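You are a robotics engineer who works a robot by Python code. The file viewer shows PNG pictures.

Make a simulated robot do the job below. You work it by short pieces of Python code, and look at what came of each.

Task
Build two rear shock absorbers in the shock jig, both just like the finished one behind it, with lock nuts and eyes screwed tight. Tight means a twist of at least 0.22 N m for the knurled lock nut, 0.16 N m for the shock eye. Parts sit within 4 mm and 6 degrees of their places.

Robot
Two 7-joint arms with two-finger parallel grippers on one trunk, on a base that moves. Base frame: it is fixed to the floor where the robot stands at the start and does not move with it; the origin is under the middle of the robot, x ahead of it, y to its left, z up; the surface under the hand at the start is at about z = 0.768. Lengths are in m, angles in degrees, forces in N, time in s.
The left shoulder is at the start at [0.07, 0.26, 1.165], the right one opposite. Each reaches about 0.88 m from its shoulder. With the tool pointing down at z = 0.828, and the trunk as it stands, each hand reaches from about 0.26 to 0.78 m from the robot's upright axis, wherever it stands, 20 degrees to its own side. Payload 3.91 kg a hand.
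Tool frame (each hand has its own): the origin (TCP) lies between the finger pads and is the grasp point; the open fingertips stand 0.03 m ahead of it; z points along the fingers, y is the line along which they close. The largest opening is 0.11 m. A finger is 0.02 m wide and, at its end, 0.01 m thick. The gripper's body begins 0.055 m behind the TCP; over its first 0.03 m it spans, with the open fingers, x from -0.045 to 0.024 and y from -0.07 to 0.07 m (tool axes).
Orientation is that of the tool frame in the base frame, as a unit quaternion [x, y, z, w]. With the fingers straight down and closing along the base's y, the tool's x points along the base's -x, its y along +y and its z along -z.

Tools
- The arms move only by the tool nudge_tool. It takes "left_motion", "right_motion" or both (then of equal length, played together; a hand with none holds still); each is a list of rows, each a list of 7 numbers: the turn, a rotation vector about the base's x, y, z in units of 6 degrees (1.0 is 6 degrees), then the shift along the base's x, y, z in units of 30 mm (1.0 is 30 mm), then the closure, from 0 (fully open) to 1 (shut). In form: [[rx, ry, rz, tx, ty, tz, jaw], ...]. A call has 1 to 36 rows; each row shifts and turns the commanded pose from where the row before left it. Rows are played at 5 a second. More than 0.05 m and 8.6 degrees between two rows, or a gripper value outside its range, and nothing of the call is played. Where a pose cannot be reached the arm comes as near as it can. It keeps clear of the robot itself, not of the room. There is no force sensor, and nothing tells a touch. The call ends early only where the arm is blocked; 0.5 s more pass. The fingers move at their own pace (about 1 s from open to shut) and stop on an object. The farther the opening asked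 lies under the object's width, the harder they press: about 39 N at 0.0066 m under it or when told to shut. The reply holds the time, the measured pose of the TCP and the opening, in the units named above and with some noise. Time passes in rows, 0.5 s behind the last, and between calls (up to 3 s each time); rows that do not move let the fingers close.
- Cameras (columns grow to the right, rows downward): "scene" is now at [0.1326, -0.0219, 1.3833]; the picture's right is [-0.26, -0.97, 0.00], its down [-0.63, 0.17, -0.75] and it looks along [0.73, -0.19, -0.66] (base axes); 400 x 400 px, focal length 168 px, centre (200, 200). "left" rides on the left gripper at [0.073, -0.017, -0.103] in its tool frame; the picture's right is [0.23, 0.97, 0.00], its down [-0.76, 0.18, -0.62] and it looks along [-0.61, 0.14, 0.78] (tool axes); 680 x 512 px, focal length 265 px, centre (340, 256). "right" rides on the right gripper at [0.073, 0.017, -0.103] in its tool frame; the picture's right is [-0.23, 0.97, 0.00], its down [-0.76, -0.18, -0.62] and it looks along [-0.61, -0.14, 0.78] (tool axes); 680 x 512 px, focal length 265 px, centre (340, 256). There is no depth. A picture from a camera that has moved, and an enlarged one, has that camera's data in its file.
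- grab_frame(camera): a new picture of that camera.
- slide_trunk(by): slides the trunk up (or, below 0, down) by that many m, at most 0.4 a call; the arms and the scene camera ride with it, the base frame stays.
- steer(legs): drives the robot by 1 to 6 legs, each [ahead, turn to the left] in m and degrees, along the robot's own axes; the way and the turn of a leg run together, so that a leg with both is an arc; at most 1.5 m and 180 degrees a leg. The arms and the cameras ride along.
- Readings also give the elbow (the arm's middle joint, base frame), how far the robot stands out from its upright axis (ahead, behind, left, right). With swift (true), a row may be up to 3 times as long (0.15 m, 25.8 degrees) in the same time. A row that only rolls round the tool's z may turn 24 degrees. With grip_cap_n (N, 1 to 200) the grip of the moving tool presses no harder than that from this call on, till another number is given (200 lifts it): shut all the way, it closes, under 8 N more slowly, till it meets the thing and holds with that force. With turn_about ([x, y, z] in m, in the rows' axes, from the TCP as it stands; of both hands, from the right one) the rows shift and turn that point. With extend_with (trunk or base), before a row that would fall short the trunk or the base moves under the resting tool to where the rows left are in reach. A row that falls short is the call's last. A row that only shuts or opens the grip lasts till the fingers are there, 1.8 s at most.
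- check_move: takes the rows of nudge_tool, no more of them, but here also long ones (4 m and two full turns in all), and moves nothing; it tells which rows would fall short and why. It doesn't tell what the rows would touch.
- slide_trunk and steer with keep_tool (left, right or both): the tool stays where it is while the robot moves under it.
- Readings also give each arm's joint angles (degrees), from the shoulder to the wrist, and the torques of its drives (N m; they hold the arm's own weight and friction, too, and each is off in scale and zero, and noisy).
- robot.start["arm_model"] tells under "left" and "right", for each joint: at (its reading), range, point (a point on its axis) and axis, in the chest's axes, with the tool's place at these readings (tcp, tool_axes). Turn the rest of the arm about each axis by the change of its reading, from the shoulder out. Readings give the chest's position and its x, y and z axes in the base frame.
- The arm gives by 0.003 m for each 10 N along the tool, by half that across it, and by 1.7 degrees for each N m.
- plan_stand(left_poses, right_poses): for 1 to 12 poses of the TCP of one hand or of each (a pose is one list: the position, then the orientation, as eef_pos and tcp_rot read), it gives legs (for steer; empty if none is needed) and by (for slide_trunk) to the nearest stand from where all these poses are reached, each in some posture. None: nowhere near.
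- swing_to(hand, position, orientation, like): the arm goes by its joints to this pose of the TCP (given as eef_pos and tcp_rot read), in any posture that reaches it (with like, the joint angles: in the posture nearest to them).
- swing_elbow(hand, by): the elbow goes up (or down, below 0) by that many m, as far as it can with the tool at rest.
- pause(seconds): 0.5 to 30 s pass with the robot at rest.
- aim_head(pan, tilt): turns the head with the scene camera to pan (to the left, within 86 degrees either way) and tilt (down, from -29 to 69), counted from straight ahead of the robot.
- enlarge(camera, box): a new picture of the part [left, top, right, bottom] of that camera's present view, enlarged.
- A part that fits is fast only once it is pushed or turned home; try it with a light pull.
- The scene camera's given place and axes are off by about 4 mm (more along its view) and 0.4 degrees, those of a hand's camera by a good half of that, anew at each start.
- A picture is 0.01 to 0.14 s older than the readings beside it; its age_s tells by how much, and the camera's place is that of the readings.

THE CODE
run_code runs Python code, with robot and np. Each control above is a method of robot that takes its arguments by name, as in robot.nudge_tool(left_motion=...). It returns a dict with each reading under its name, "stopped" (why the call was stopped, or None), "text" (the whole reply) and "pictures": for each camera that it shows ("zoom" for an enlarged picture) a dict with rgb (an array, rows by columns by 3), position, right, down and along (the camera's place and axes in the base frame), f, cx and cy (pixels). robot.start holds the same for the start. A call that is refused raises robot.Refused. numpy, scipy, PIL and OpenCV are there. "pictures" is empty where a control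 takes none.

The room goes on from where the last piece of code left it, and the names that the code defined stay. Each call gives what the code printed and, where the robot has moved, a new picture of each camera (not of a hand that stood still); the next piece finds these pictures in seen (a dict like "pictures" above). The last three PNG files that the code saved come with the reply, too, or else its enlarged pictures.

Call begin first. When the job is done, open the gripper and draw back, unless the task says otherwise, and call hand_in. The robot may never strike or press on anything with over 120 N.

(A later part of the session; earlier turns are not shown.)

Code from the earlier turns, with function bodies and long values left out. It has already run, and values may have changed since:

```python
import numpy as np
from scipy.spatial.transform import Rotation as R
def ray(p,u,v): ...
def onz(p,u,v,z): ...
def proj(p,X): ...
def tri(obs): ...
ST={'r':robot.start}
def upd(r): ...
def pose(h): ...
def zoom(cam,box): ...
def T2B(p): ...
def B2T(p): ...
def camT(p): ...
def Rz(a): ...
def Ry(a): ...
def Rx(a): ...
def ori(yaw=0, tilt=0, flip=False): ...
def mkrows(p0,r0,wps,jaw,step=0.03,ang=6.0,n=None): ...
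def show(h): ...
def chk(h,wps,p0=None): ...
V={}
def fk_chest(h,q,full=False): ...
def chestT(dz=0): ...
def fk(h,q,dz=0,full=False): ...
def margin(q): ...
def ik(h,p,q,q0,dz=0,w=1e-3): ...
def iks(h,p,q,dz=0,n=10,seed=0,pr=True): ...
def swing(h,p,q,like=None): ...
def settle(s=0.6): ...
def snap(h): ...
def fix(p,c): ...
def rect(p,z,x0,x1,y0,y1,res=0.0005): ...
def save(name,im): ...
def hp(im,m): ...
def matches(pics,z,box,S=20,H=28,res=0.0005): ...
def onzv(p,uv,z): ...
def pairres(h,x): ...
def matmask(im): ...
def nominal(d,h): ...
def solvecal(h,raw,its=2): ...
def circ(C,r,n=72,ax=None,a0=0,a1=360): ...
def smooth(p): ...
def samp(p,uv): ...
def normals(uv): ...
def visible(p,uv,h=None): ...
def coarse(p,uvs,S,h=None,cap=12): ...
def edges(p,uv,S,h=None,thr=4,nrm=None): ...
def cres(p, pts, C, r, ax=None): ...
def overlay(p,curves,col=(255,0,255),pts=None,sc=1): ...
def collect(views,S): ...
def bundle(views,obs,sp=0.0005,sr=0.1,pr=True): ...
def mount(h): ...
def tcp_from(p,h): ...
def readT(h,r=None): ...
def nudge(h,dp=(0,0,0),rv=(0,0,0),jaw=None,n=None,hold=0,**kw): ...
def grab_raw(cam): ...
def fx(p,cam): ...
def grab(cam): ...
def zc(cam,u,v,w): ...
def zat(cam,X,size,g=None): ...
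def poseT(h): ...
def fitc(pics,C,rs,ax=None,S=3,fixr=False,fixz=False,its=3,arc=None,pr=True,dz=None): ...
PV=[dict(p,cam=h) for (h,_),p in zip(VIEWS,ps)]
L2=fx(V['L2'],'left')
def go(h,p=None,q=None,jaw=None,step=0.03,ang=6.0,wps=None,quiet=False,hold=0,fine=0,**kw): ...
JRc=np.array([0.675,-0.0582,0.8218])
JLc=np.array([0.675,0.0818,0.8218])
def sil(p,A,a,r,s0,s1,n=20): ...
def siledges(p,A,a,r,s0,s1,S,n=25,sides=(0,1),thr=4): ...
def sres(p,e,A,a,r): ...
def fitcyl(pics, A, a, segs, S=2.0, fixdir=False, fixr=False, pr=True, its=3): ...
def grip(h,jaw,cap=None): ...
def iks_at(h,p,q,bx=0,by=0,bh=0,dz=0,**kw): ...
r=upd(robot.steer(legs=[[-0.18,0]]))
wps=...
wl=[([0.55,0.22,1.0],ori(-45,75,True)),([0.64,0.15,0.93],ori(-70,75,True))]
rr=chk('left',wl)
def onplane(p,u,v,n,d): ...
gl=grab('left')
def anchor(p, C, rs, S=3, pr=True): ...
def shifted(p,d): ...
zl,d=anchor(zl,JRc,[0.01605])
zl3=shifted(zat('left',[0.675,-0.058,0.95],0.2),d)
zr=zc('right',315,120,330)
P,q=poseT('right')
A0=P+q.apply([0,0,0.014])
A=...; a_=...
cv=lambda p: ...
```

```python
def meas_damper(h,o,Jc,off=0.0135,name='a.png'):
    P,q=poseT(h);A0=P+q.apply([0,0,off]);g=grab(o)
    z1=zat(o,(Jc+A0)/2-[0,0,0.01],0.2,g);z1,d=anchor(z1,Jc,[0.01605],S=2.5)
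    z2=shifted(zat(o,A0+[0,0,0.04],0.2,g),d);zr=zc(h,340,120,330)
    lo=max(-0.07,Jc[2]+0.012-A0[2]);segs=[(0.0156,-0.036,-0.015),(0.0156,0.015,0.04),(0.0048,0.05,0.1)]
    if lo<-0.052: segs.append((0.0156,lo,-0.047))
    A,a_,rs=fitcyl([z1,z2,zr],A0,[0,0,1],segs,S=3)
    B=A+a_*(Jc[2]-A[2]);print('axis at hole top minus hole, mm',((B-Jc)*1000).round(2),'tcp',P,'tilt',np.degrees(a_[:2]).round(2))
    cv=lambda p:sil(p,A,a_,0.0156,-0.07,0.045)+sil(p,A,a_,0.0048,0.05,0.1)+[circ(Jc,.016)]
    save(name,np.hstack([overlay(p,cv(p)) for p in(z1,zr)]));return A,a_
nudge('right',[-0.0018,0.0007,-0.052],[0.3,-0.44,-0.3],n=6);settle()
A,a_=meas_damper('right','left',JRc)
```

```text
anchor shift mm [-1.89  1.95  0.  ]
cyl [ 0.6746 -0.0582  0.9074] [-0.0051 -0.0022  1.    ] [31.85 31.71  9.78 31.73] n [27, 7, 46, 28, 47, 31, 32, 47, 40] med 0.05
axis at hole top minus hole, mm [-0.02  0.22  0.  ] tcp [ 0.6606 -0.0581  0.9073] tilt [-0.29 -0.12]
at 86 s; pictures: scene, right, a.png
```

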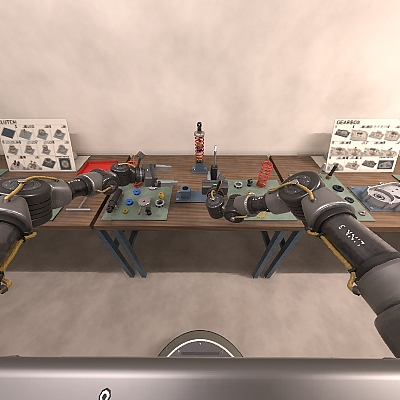

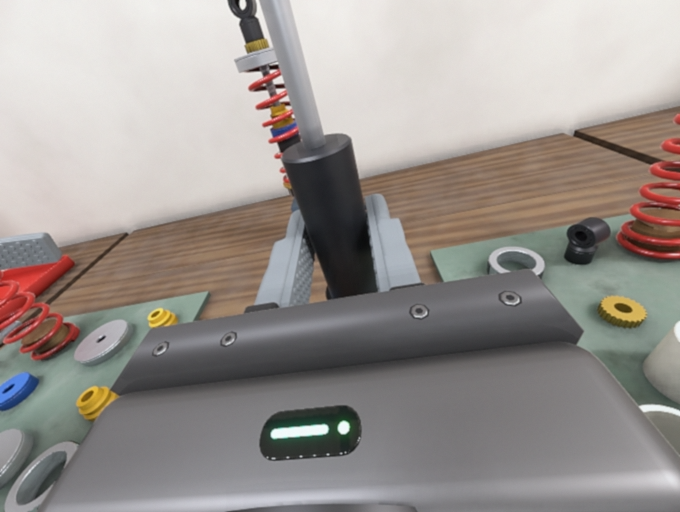

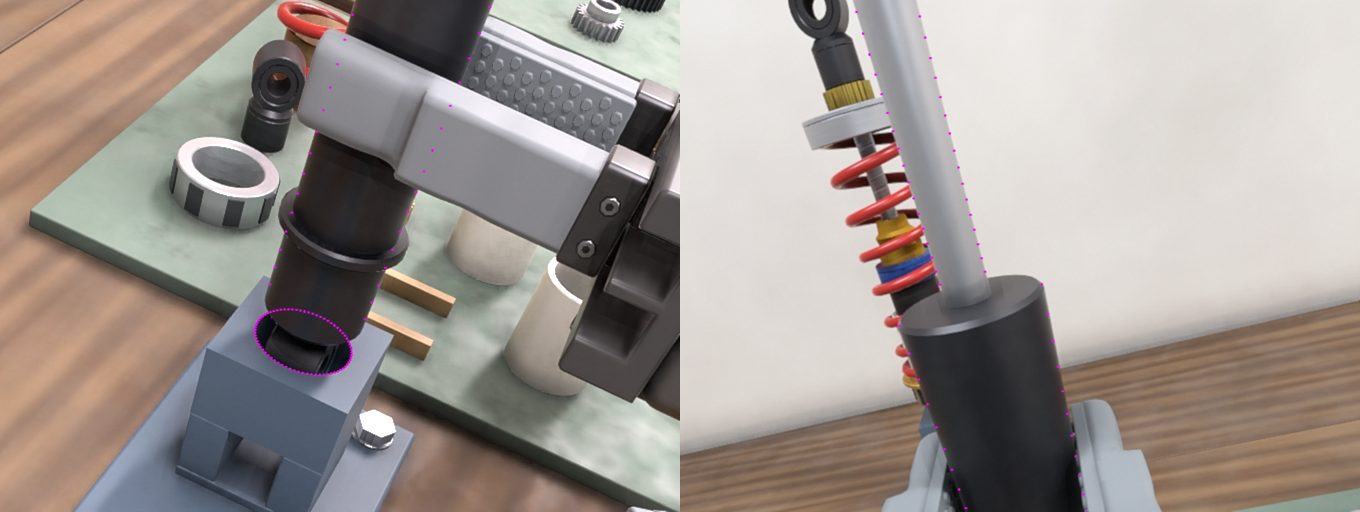

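```python
def jac(h,q):
    P,M=fk(h,q);J=np.zeros((6,7))
    for i in range(7):
        q2=np.array(q,float);q2[i]+=0.01;P2,M2=fk(h,q2)
        J[:3,i]=(P2-P)/np.radians(.01);J[3:,i]=R.from_matrix(M2@M.T).as_rotvec()/np.radians(.01)
    return J
def tq(h): return np.array(ST['r'][h+'_joint torques'])
SIG=np.array([.35,.35,.25,.25,.07,.07,.07])
def force(h,t0,t1=None):
    # force that the tool exerts (N), from the change of drive torques
    t1=tq(h) if t1 is None else t1;J=jac(h,ST['r'][h+'_joint angles'])
    A=np.vstack([J.T/SIG[:,None],np.diag([0,0,0,3,3,3])]);w=np.linalg.lstsq(A,np.r_[(t1-t0)/SIG,np.zeros(6)],rcond=None)[0]
    return w
def descend(h,steps,lim=15,d=(0,0,-1)):
    t0=None;P0=poseT(h)[0];c=0
    for s in steps:
        r=nudge(h,np.array(d)*s,n=max(1,int(s/0.004)));c+=s
        if t0 is None: t0=tq(h)
        P=poseT(h)[0];w=force(h,t0)
        print(' cmd %.1f'%(c*1000),'moved',((P-P0)*1000).round(1),'z %.4f'%P[2],'F',w[:3].round(1),'w',r[h+'_grip_width'])
        if r['stopped'] or np.linalg.norm(w[:3])>lim: break
    return c
descend('right',[0.004,0.004,0.004,0.004,0.004,0.004,0.003])
z=zat('left',[0.675,-0.058,0.83],0.16)
```

```text
cmd 4.0 moved [ 0.3 -0.4 -3.8] z 0.9036 F [0. 0. 0.] w 0.0316
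 cmd 8.0 moved [-0.2  0.1 -8.1] z 0.8993 F [ 3.1 -0.3 -1.5] w 0.0316
 cmd 12.0 moved [  0.2  -0.6 -11.4] z 0.8960 F [ 2.5  0.9 -1. ] w 0.0316
 cmd 16.0 moved [  0.6  -0.8 -16.2] z 0.8912 F [ 3.5  2.1 -2.1] w 0.0316
 cmd 20.0 moved [  0.3  -1.1 -20.1] z 0.8872 F [ 1.5  0.8 -1.7] w 0.0316
 cmd 24.0 moved [  0.8  -0.4 -23.7] z 0.8836 F [-1.4 -0.8  0.6] w 0.0316
 cmd 27.0 moved [  1.1  -1.1 -24.2] z 0.8832 F [ 0.8  1.2 -7. ] w 0.0316
at 90 s; pictures: scene, right, 224_zoom.png
```

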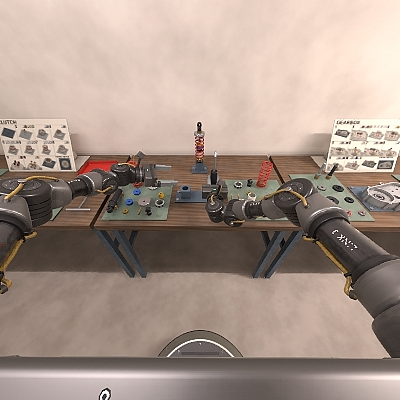

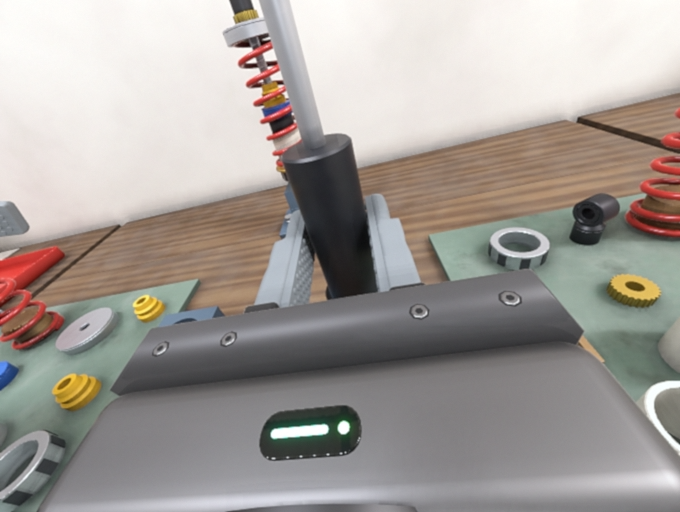

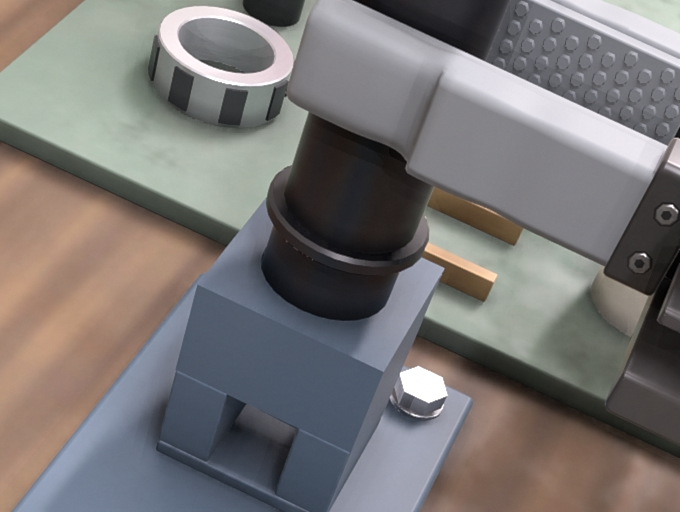

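```python
RR1,RR2,RL1,RL2=fx(V['refR1'],'right'),fx(V['refR2'],'right'),fx(V['refL1'],'left'),fx(V['refL2'],'left')
print('washer',tri([(RR2,318,235),(RL2,349,238)]))
print('seat top',tri([(RR1,264,100),(RL1,402,60)]))
A,a_,rs=fitcyl([RR1,RL1],[0.895,0.012,0.98],[0,0,1],[(0.0048,-0.02,0.02)],S=6,fixdir=True)
REF=A.copy()
def ladder(p,A,items):
    return overlay(p,[circ([A[0],A[1],z],r_) for z,r_ in items])
items=[(0.8218,.016),(0.8435,.0228),(0.8575,.0275),(0.8995,.019),(0.931,.0184),(0.951,.009),(1.00,.029)]
z2,d=anchor(zat('left',[0.675,-0.058,0.83],0.16),JRc,[0.01605],S=1)
save('a.png',np.vstack([np.hstack([ladder(p,A,items) for p in(RR1,RL1)]),np.hstack([ladder(p,A,items) for p in(RR2,RL2)])]))
save('b.png',ladder(z2,JRc,[(0.8218,.016),(0.8435,.018)]))
```

```text
washer (array([0.9259, 0.0108, 0.851 ]), [array([-0.6, -3.8]), array([-0.6,  3.9])])
seat top (array([0.9268, 0.0109, 0.9997]), [array([-0.7, -1.8]), array([-0.7,  1.9])])
cyl [0.892 0.012 0.98 ] [-0.  0.  1.] [9.94] n [14, 19] med 0.25
  anchor shift mm [-1.74  1.9  -0.  ]
at 90 s; pictures: a.png, b.png
```

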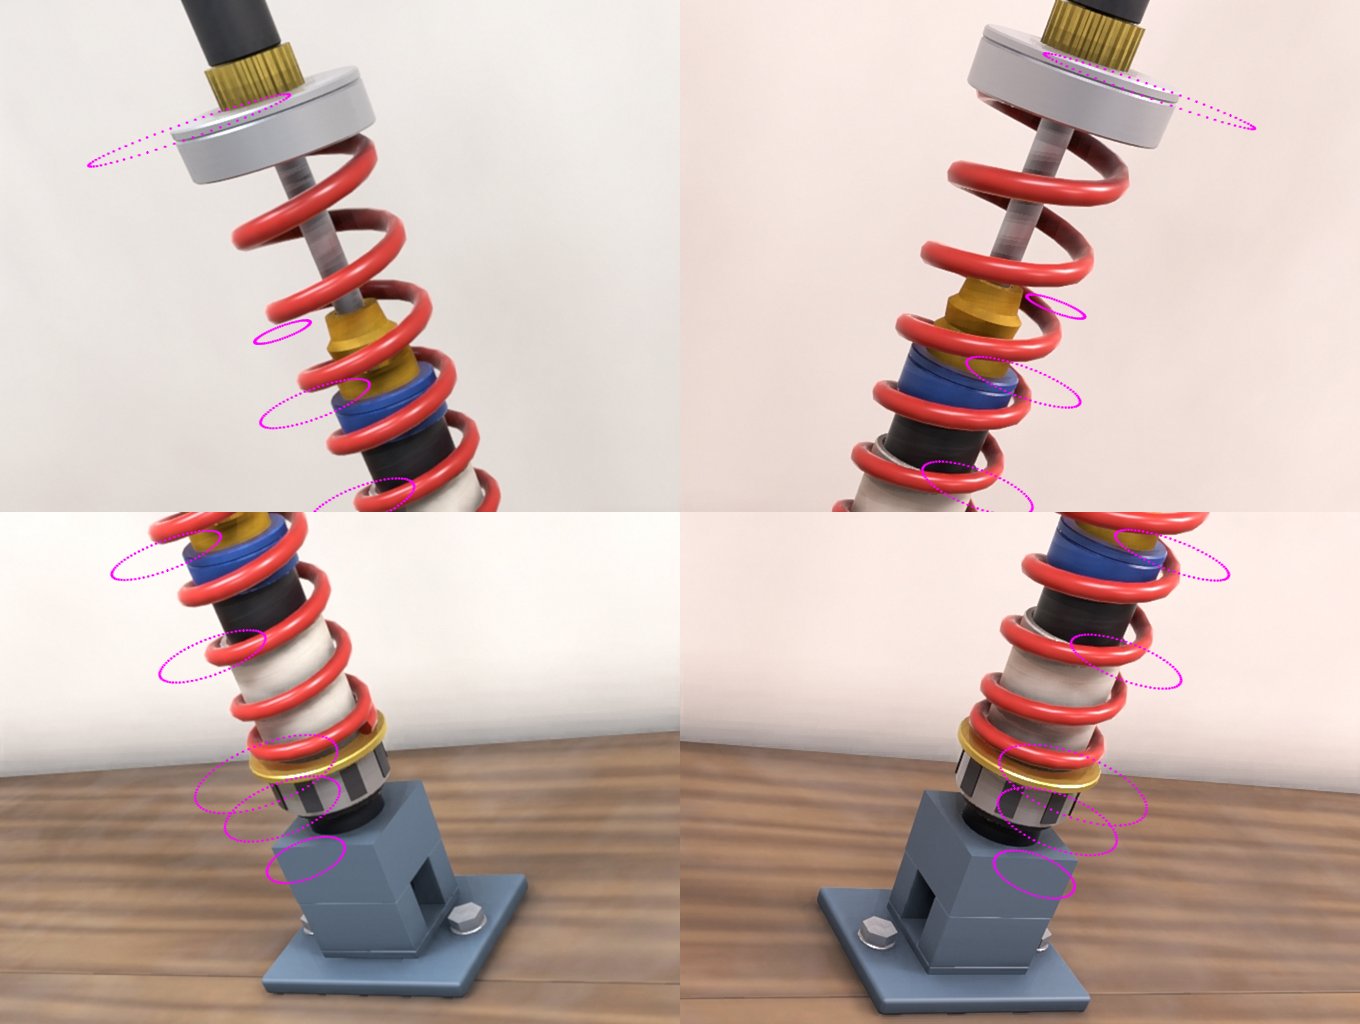

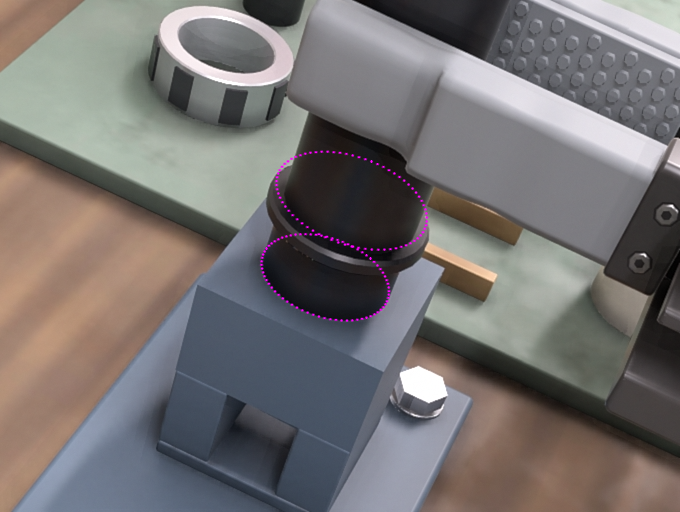

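```python
A,a_,rs=fitcyl([RR1,RL1],[0.926,0.011,0.97],[0,0,1],[(0.0048,-0.015,0.015)],S=2,fixdir=True)
REF=A.copy()
items=[(0.8218,.016),(0.8365,.0228),(0.852,.0275),(0.892,.019),(0.929,.0184),(0.950,.009),(1.000,.029),(0.988,.029),(1.009,.0115)]
save('a.png',np.vstack([np.hstack([ladder(p,A,items) for p in(RR1,RL1)]),np.hstack([ladder(p,A,items) for p in(RR2,RL2)])]))
save('b.png',ladder(z2,JRc,[(0.8218,.016),(0.8395,.0188)]))
```

```text
cyl [0.9266 0.0107 0.97  ] [ 0. -0.  1.] [9.7] n [41, 44] med 0.06
at 90 s; pictures: a.png, b.png
```

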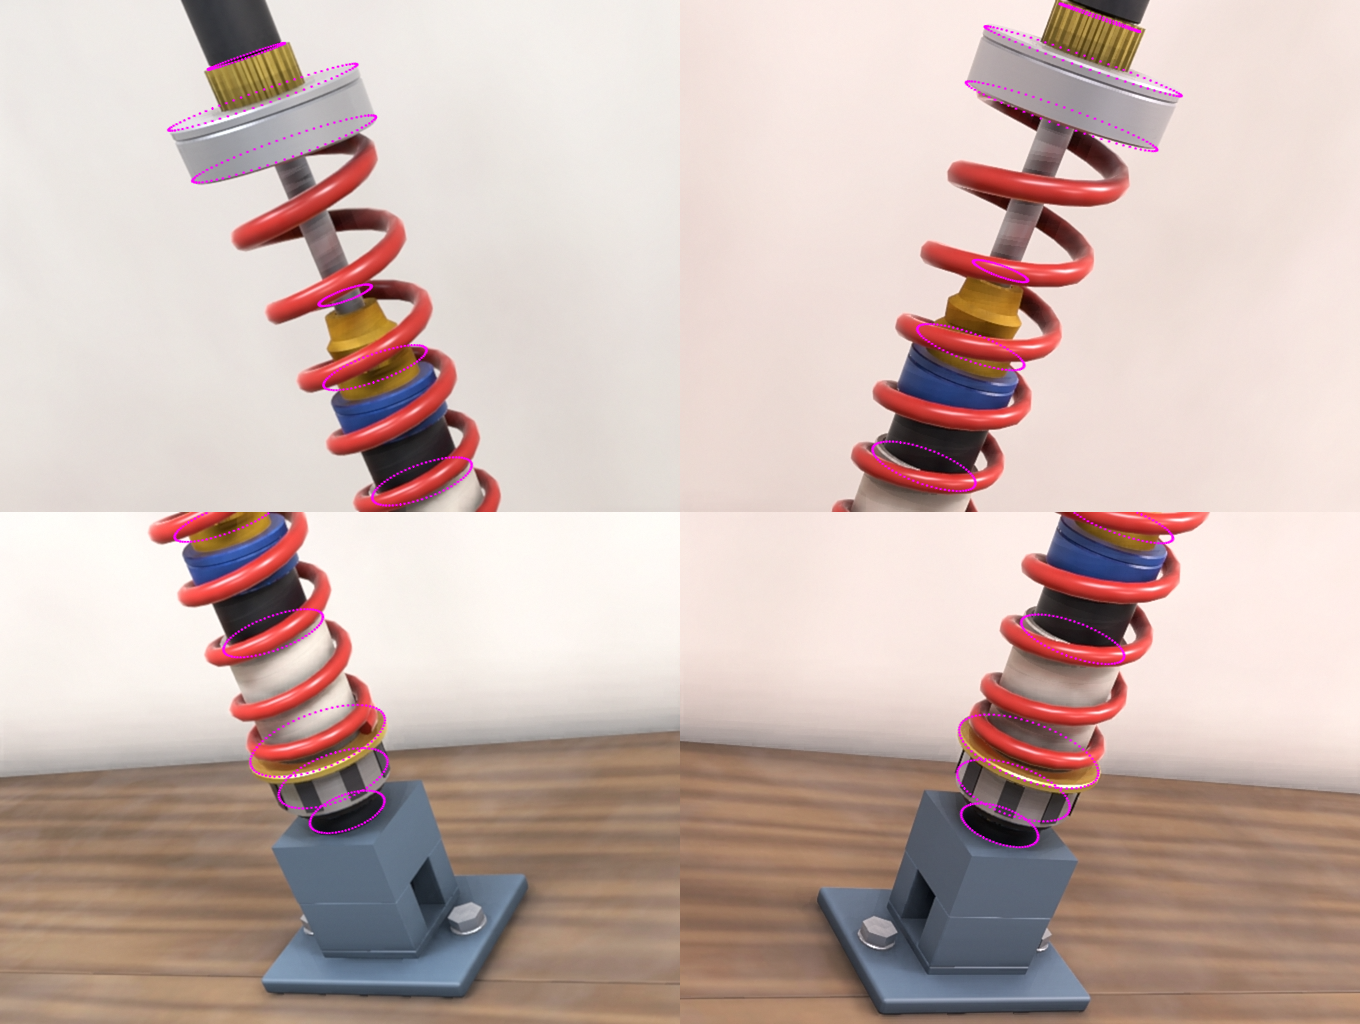

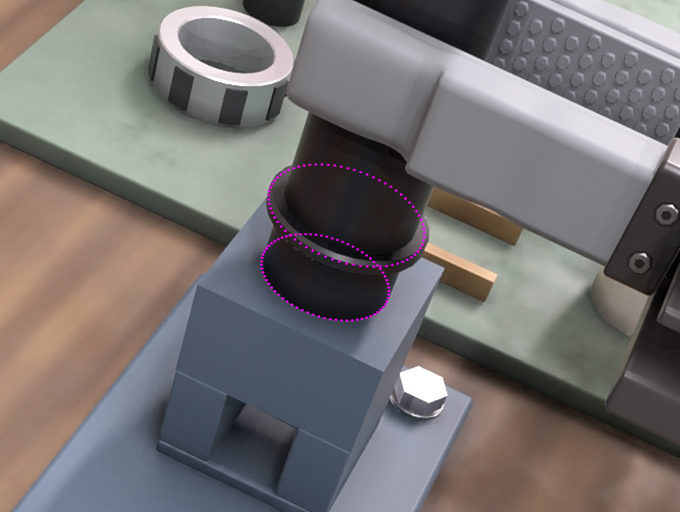

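```python
descend('right',[0.001,0.002,0.002,0.002],lim=20)
z=zat('left',[0.675,-0.058,0.82],0.14)
```

```text
cmd 1.0 moved [-0.4  0.5 -3.3] z 0.8799 F [0. 0. 0.] w 0.0316
 cmd 3.0 moved [-0.5  0.5 -3.3] z 0.8799 F [ 0.7  3.1 -3.4] w 0.0315
 cmd 5.0 moved [-1.   0.5 -7.5] z 0.8757 F [-0.5  0.9 -2. ] w 0.0316
 cmd 7.0 moved [-1.   0.6 -7.5] z 0.8757 F [-4.4  0.  -3.2] w 0.0316
at 92 s; pictures: scene, right, 238_zoom.png
```

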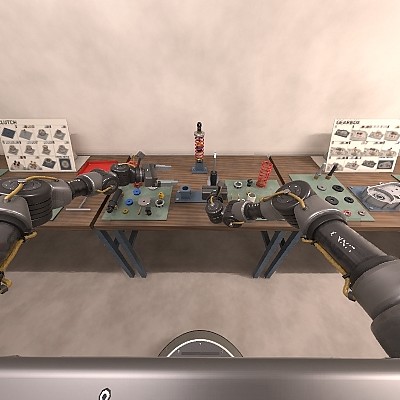

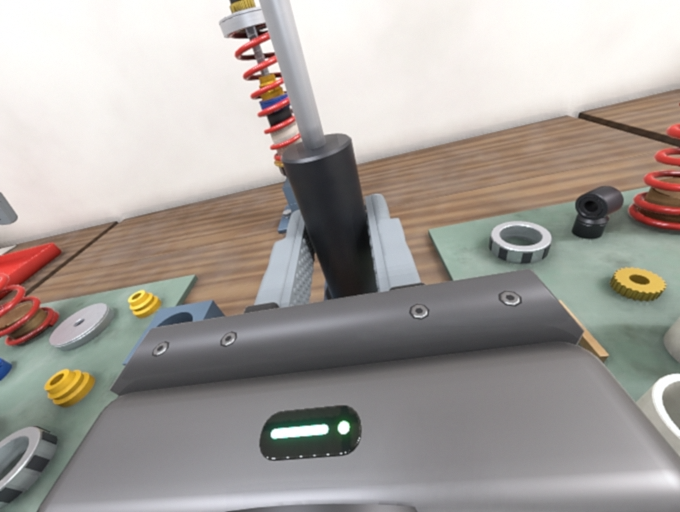

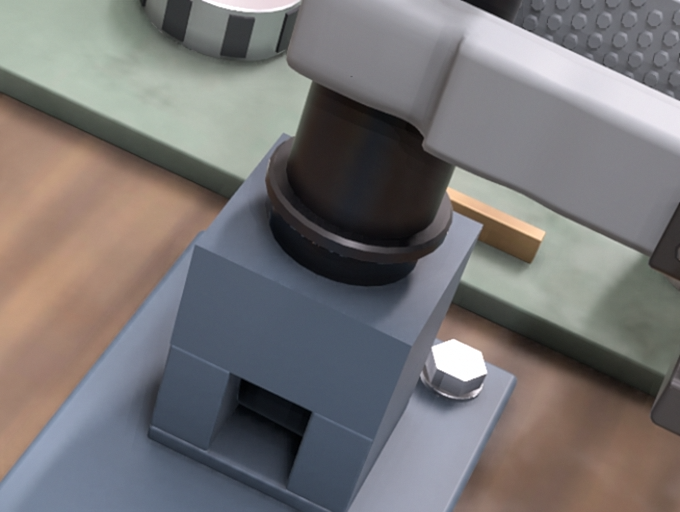

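```python
descend('right',[0.0005,0.002,0.002],lim=20)
z2,d=anchor(zat('left',[0.675,-0.058,0.82],0.14),JRc,[0.01605],S=2)
save('b.png',ladder(z2,JRc,[(0.8218,.016),(0.834,.0188)]))
```

```text
cmd 0.5 moved [-0. -0. -0.] z 0.8757 F [0. 0. 0.] w 0.0315
 cmd 2.5 moved [ 0. -0.  0.] z 0.8757 F [-1.8 -0.8 -3.1] w 0.0315
 cmd 4.5 moved [ 0.2 -0.6 -0.6] z 0.8751 F [-2.1 -1.2 -6.9] w 0.0316
  anchor shift mm [ 0.68  1.58 -0.  ]
at 93 s; pictures: scene, right, b.png
```

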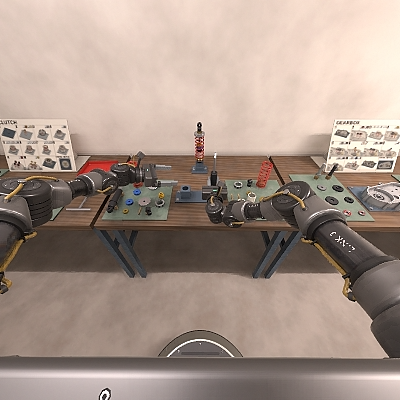

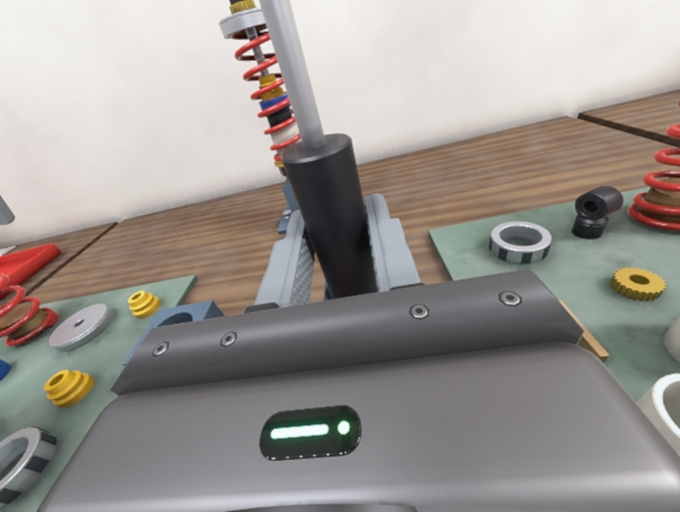

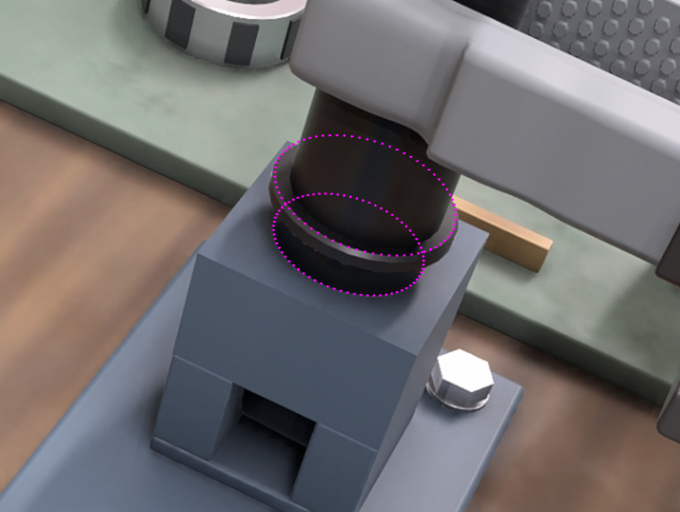

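```python
c=descend('right',[0.005,0.003,0.003],lim=14,d=(0,0,1))
z2,d=anchor(zat('left',[0.675,-0.058,0.82],0.14),JRc,[0.01605],S=2)
save('b.png',ladder(z2,JRc,[(0.8218,.016),(0.8335,.0188)]))
```

```text
cmd 5.0 moved [0.1 0.2 0.1] z 0.8752 F [0. 0. 0.] w 0.0316
 cmd 8.0 moved [-0.5  0.   0.5] z 0.8756 F [-4.  -4.   9.1] w 0.0316
 cmd 11.0 moved [ 0.3 -0.2  4.7] z 0.8798 F [-2.4 -3.7 10.7] w 0.0316
  anchor shift mm [-1.41  1.23 -0.  ]
at 94 s; pictures: scene, right, b.png
```

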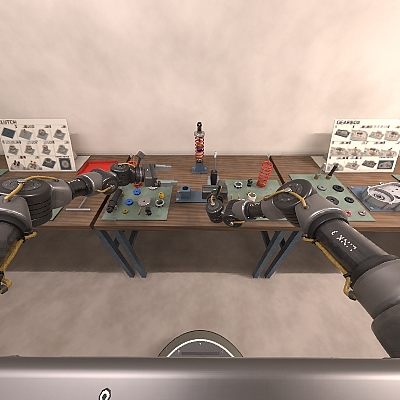

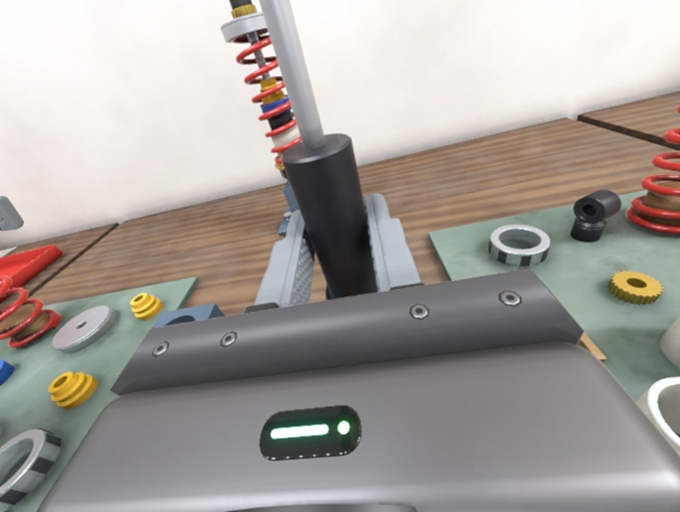

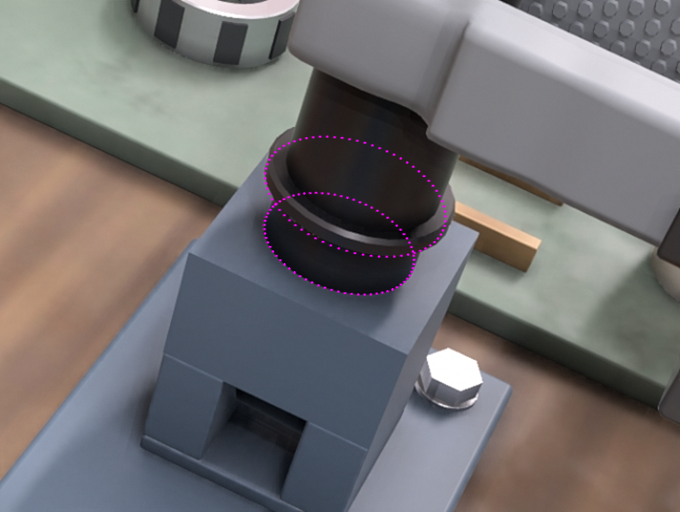

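```python
nudge('right',[0,0,-0.008],n=3);show('right')
grip('right',0.45)
go('right',[0.59,-0.06,0.90],None,step=0.015)
go('right',[0.57,-0.10,0.97],ori(15,85,True),jaw=0.0);settle()
def meas_rod(Jc,cams=('left','right'),name='a.png',body=True):
    pics=[]
    for c in cams:
        g=grab(c)
        for zz in(0.9,0.98):
            X=[Jc[0],Jc[1],zz];uv=proj(g,X)
            if 0<uv[0]<680 and 0<uv[1]<330: pics.append(zat(c,X,0.16,g))
    A,a_,rs=fitcyl(pics,[Jc[0],Jc[1],0.92],[0,0,1],([(0.0156,-0.075,-0.006)] if body else [])+[(0.0048,0.01,0.08)],S=3)
    cv=lambda p:sil(p,A,a_,0.0156,-0.08,0.0)+sil(p,A,a_,0.0048,0.0,0.1)+[circ(A+a_*(0.9195-A[2]),.0156),circ(A+a_*(1.0225-A[2]),.0045,n=16)]
    ims=[overlay(p,cv(p)) for p in pics]
    save(name,np.hstack(ims) if len(ims)<3 else np.vstack([np.hstack(ims[:2]),np.hstack((ims[2:]*2)[:2])]));return A,a_
A,a_=meas_rod(JRc)
```

```text
right p [ 0.6613 -0.0589  0.8757] z [ 1.    -0.006  0.007] y [-0.006 -1.    -0.006] w 0.0315 q [76.9, 2.6, -135.4, 62.3, 30.0, -67.8, -71.2] t 95.1
  width 0.0604
  err mm [-1.3 -0.8  0.3] deg [0.06 0.12 0.1 ]
right p [ 0.5887 -0.0608  0.9003] z [ 1.    -0.005  0.003] y [-0.005 -1.    -0.007] w 0.0604 q [82.6, 2.4, -146.6, 81.1, 58.3, -83.2, -90.7] t 98.4
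  err mm [ 1.9  0.6 -0.8] deg [ 0.03 -0.26  0.09]
right p [ 0.5719 -0.0994  0.9692] z [ 0.962  0.259 -0.083] y [ 0.26  -0.966  0.001] w 0.1098 q [89.0, 23.6, -132.9, 103.8, 51.4, -61.4, -102.9] t 99.7
cyl [ 0.6764 -0.0596  0.92  ] [-0.0001 -0.0141  0.9999] [31.52  9.81] n [50, 15, 34, 42, 50, 23, 8, 50] med 0.04
at 100 s; pictures: scene, right, a.png
```

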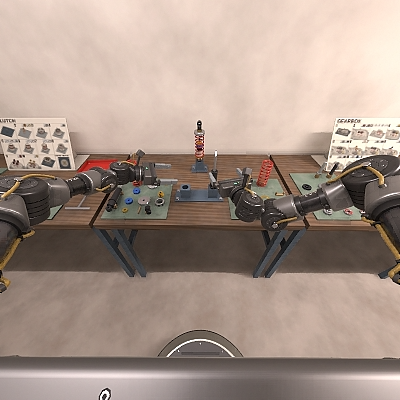

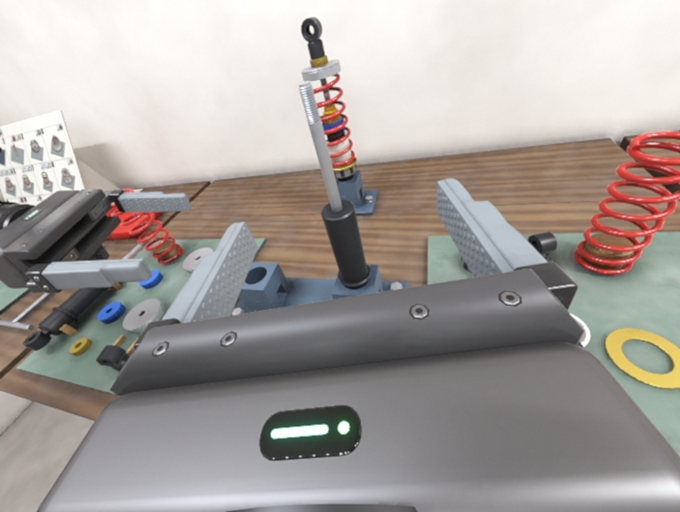

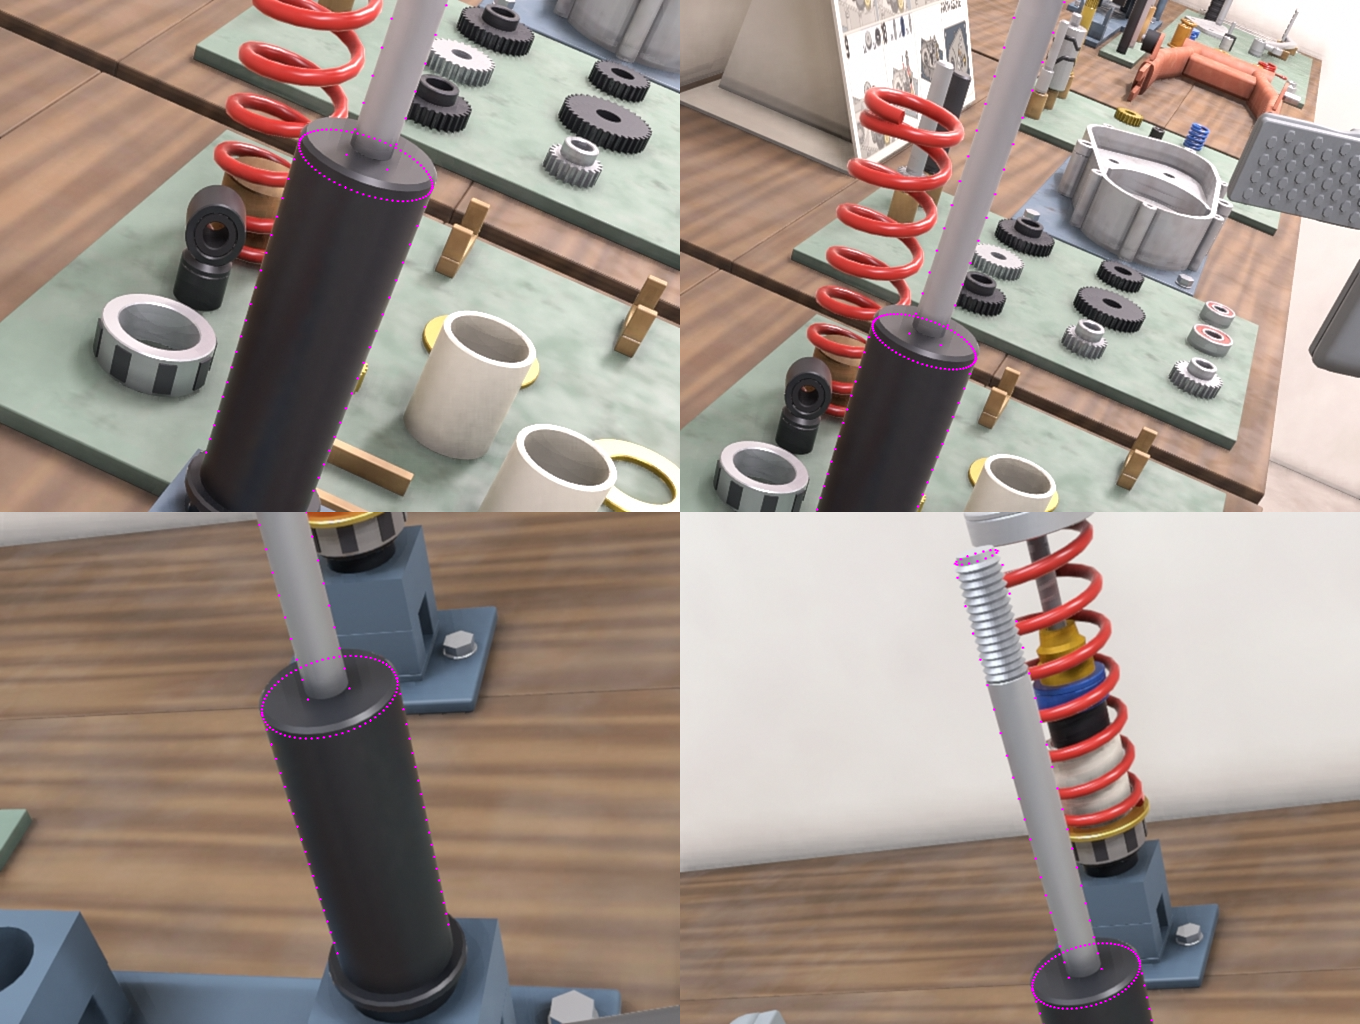

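```python
go('right',[0.42,-0.25,1.03],ori(25,65,True),quiet=True)
go('left',wps=[([0.55,0.25,1.02],ori(-45,60,True)),([0.45,0.40,1.02],ori(0,0,True))])
r=upd(robot.steer(legs=[[0.18,0]]));print(r['robot x, y, heading'],chestT()[0])
wps=[([0.63,0.433,0.99],ori(0,0,True)),([0.64,0.433,0.88],ori(0,0,True))]
chk('left',wps);go('left',wps=wps,jaw=0.4);settle()
z1=zc('left',340,140,400)
A,a_,rs=fitcyl([z1,PV[8],PV[6],L2],[0.64,0.433,0.791],[1,0,0],[(0.0156,-0.025,0.025),(0.0049,0.055,0.125)])
cv=[circ([x,A[1],A[2]],r_,ax=[1,0,0]) for x,r_ in[(0.6885,.0156),(0.601,0.0188)]]+sil(z1,A,a_,rs[0],-.06,.05)
save('a.png',overlay(z1,cv))
```

```text
err mm [-0.1  0.2 -0.1] deg [-0.49  0.11  0.2 ]
left p [0.4499 0.4002 1.0199] z [-0.002 -0.009 -1.   ] y [ 0.003 -1.     0.009] w 0.1097 q [125.5, 40.9, -130.6, 90.3, -74.0, 26.2, -46.4] t 106.7
[0.0743, -0.0188, -15.5] [0.081  0.0008 1.164 ]
every row is in reach
  err mm [-1.  -0.3  1.7] deg [0.24 0.13 0.02]
left p [0.639  0.4327 0.8817] z [-0.002  0.004 -1.   ] y [ 0.    -1.    -0.004] w 0.066 q [106.0, 44.6, -125.7, 84.1, -67.1, 13.6, -51.5] t 110.3
cyl [0.64   0.4323 0.7906] [ 0.9999 -0.0043  0.01  ] [30.46  9.41] n [40, 26, 50, 45, 46, 5, 50, 50] med 0.17
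at 111 s; pictures: scene, right, left, a.png
```

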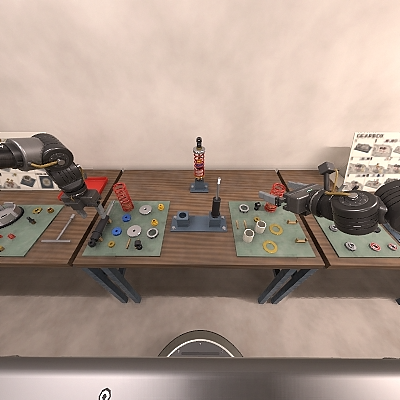

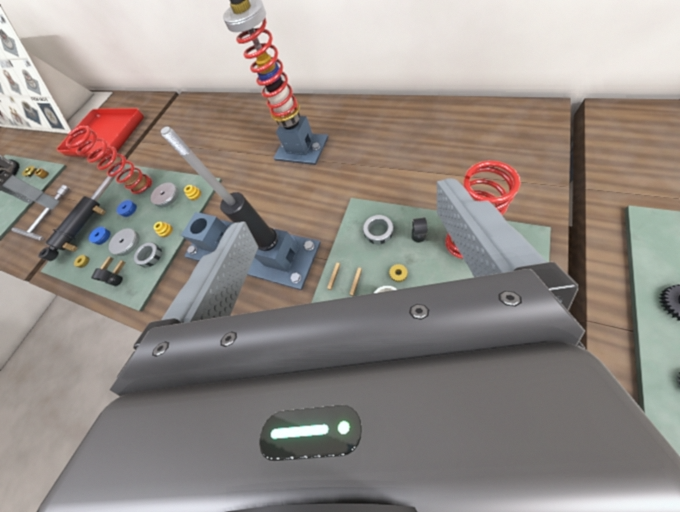

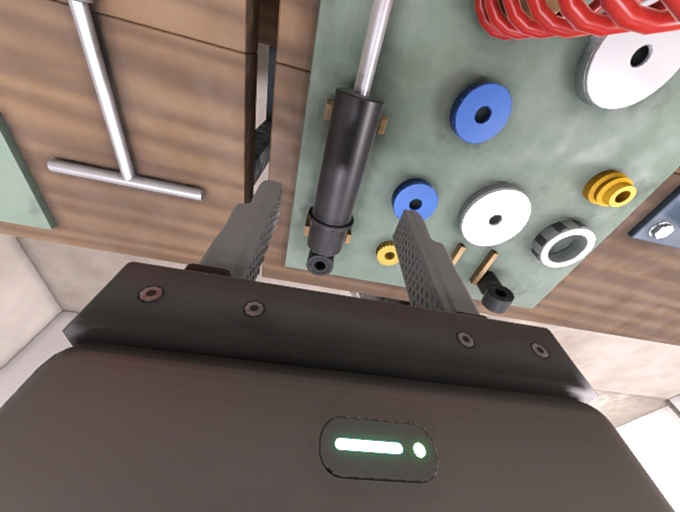

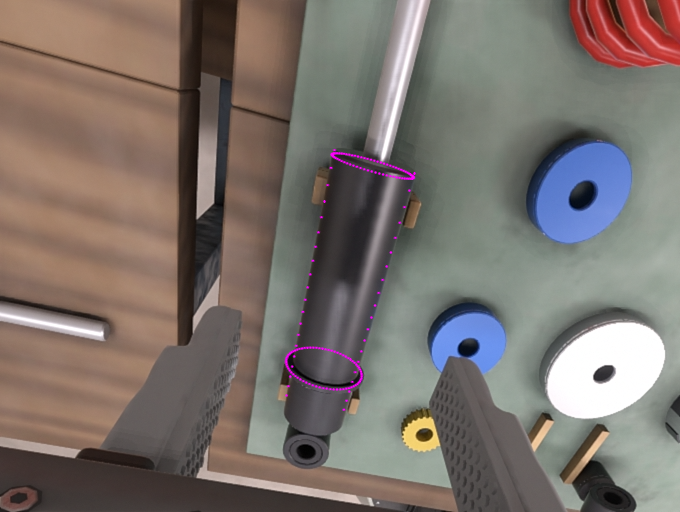

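```python
go('left',[0.643,0.4322,0.805],ori(0,0,True),step=0.015,jaw=0.5)
r=grip('left',1.0)
assert 0.028<r['left_grip_width']<0.034
go('left',[0.643,0.4322,0.86],None,step=0.01,quiet=True)
go('left',[0.642,0.425,1.0],ori(0,0,True))
r=upd(robot.steer(legs=[[-0.18,0]]));print(r['robot x, y, heading'],chestT()[0])
wps=[([0.58,0.30,1.02],ori(-10,45,True)),([0.63,0.19,1.0],ori(-10,80,True)),([0.661,0.082,0.96],ori(0,90,True)),([0.661,0.082,0.88],ori(0,90,True))]
chk('left',wps)
wr=[([0.55,-0.22,1.03],ori(45,75,True)),([0.61,-0.16,0.95],ori(65,80,True))]
chk('right',wr)
```

```text
err mm [-0.4  1.4 -1.2] deg [-0.29 -0.27 -0.01]
left p [0.6426 0.4336 0.8038] z [ 0.005 -0.005 -1.   ] y [-0.    -1.     0.005] w 0.0551 q [96.0, 43.1, -125.5, 78.6, -59.4, 10.3, -53.2] t 112.4
  width 0.0316
  err mm [ 0.  -0.1 -1.4] deg [0.04 0.26 0.05]
left p [0.642  0.4249 0.9986] z [-0.005  0.001 -1.   ] y [ 0.001 -1.    -0.001] w 0.0316 q [120.6, 41.8, -128.0, 84.0, -76.3, 24.1, -52.7] t 116.5
[-0.0947, 0.0259, -15.6] [-0.1006  0.0003  1.1639]
every row is in reach
every row is in reach
at 118 s; pictures: scene, right, left
```

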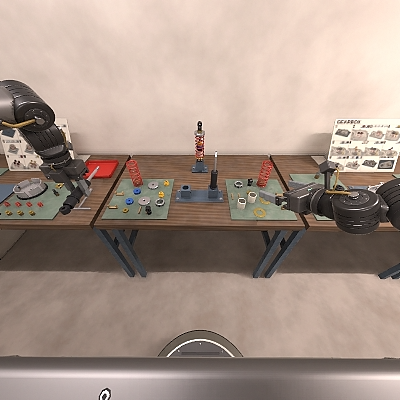

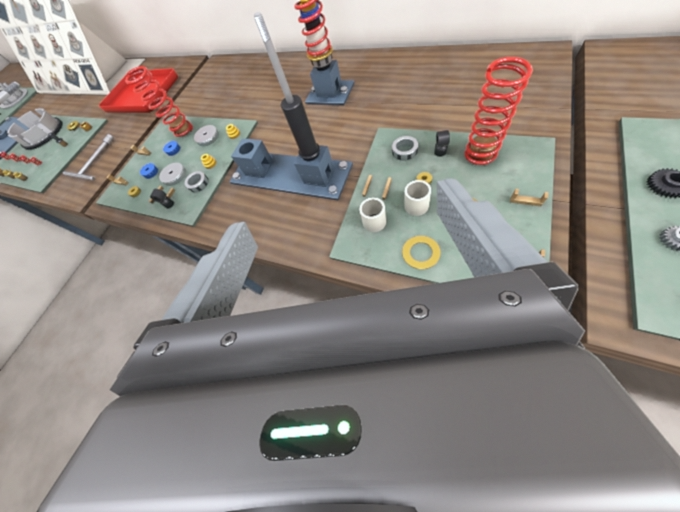

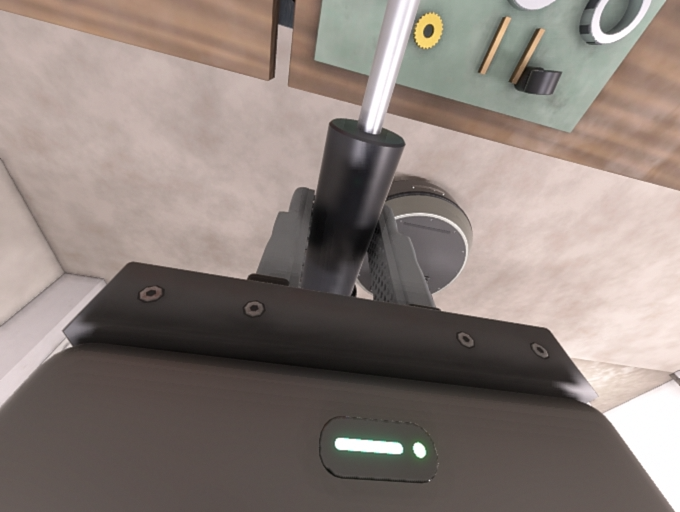

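```python
go('left',wps=wps[:3]);go('right',wps=wr);settle()
A,a_=meas_damper('left','right',JLc)
```

```text
err mm [ 3.2 -0.1 -0.2] deg [-0.1   0.17 -0.01]
left p [0.6642 0.0819 0.9598] z [ 1.    -0.    -0.003] y [-0.    -1.     0.002] w 0.0316 q [85.3, 11.0, -127.1, 77.4, 29.9, -68.6, -81.0] t 123.2
  err mm [-0.3 -0.5  1.1] deg [-0.1  -0.01  0.13]
right p [ 0.6097 -0.1605  0.9511] z [ 0.414  0.893 -0.175] y [ 0.907 -0.42   0.001] w 0.1098 q [83.0, 37.4, -115.4, 71.9, 20.4, 28.3, -91.4] t 125.6
  anchor shift mm [ 0.15 -2.49 -0.  ]
cyl [0.6752 0.0827 0.9596] [0.0093 0.0044 0.9999] [31.33 31.25  9.59 31.45] n [43, 49, 44, 50, 23, 45, 48, 35] med 0.06
axis at hole top minus hole, mm [-1.04  0.29  0.01] tcp [0.6639 0.0827 0.9596] tilt [0.53 0.25]
at 126 s; pictures: scene, right, left, a.png
```

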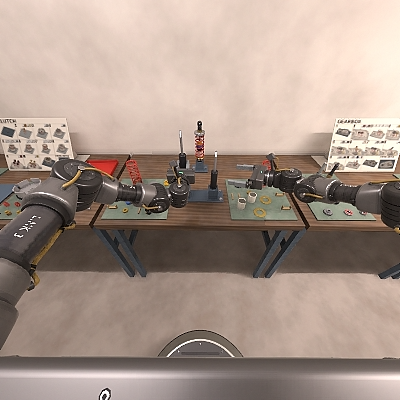

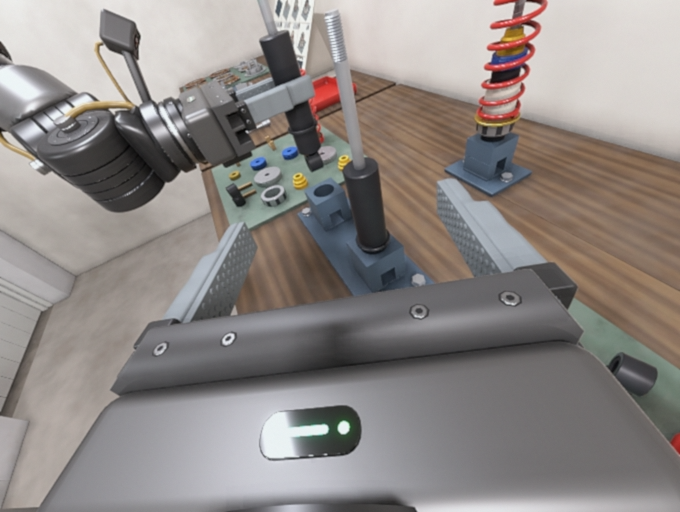

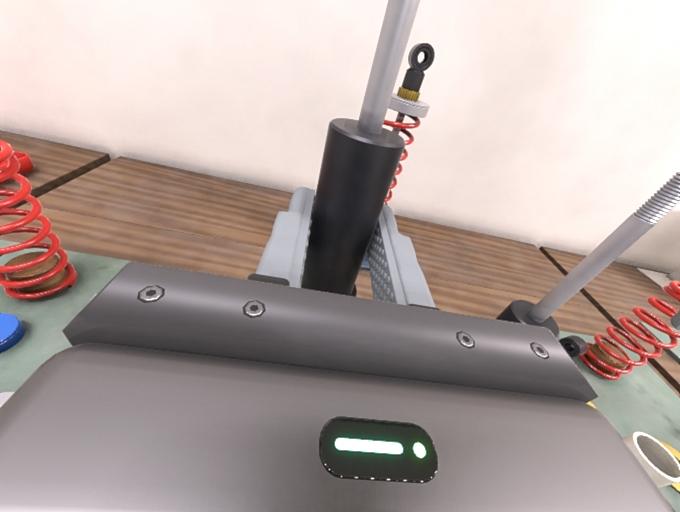

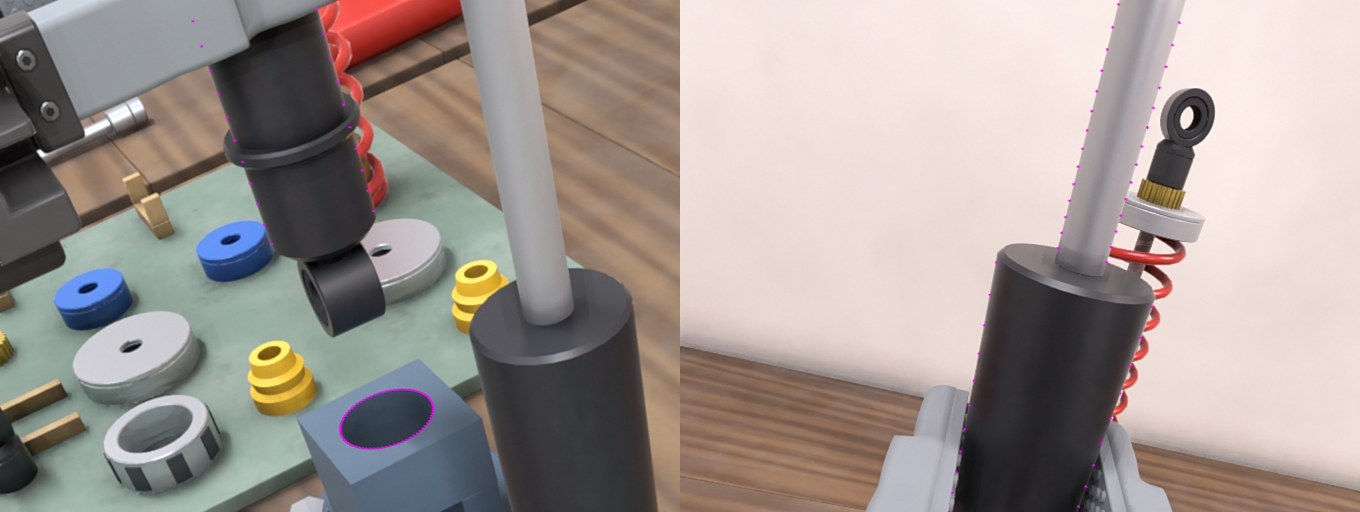

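```python
nudge('left',[-0.0002,-0.0008,-0.052],[0.25,-0.4,0],n=6);settle()
A,a_=meas_damper('left','right',JLc,off=0.012)
```

```text
anchor shift mm [ 0.23 -2.54 -0.  ]
cyl [0.6743 0.0827 0.9073] [ 0.0012 -0.0002  1.    ] [31.73 31.45  9.74 31.67] n [28, 11, 44, 28, 47, 46, 49, 34] med 0.05
axis at hole top minus hole, mm [-0.82  0.91  0.  ] tcp [0.6627 0.0825 0.9073] tilt [ 0.07 -0.01]
at 128 s; pictures: scene, left, a.png
```

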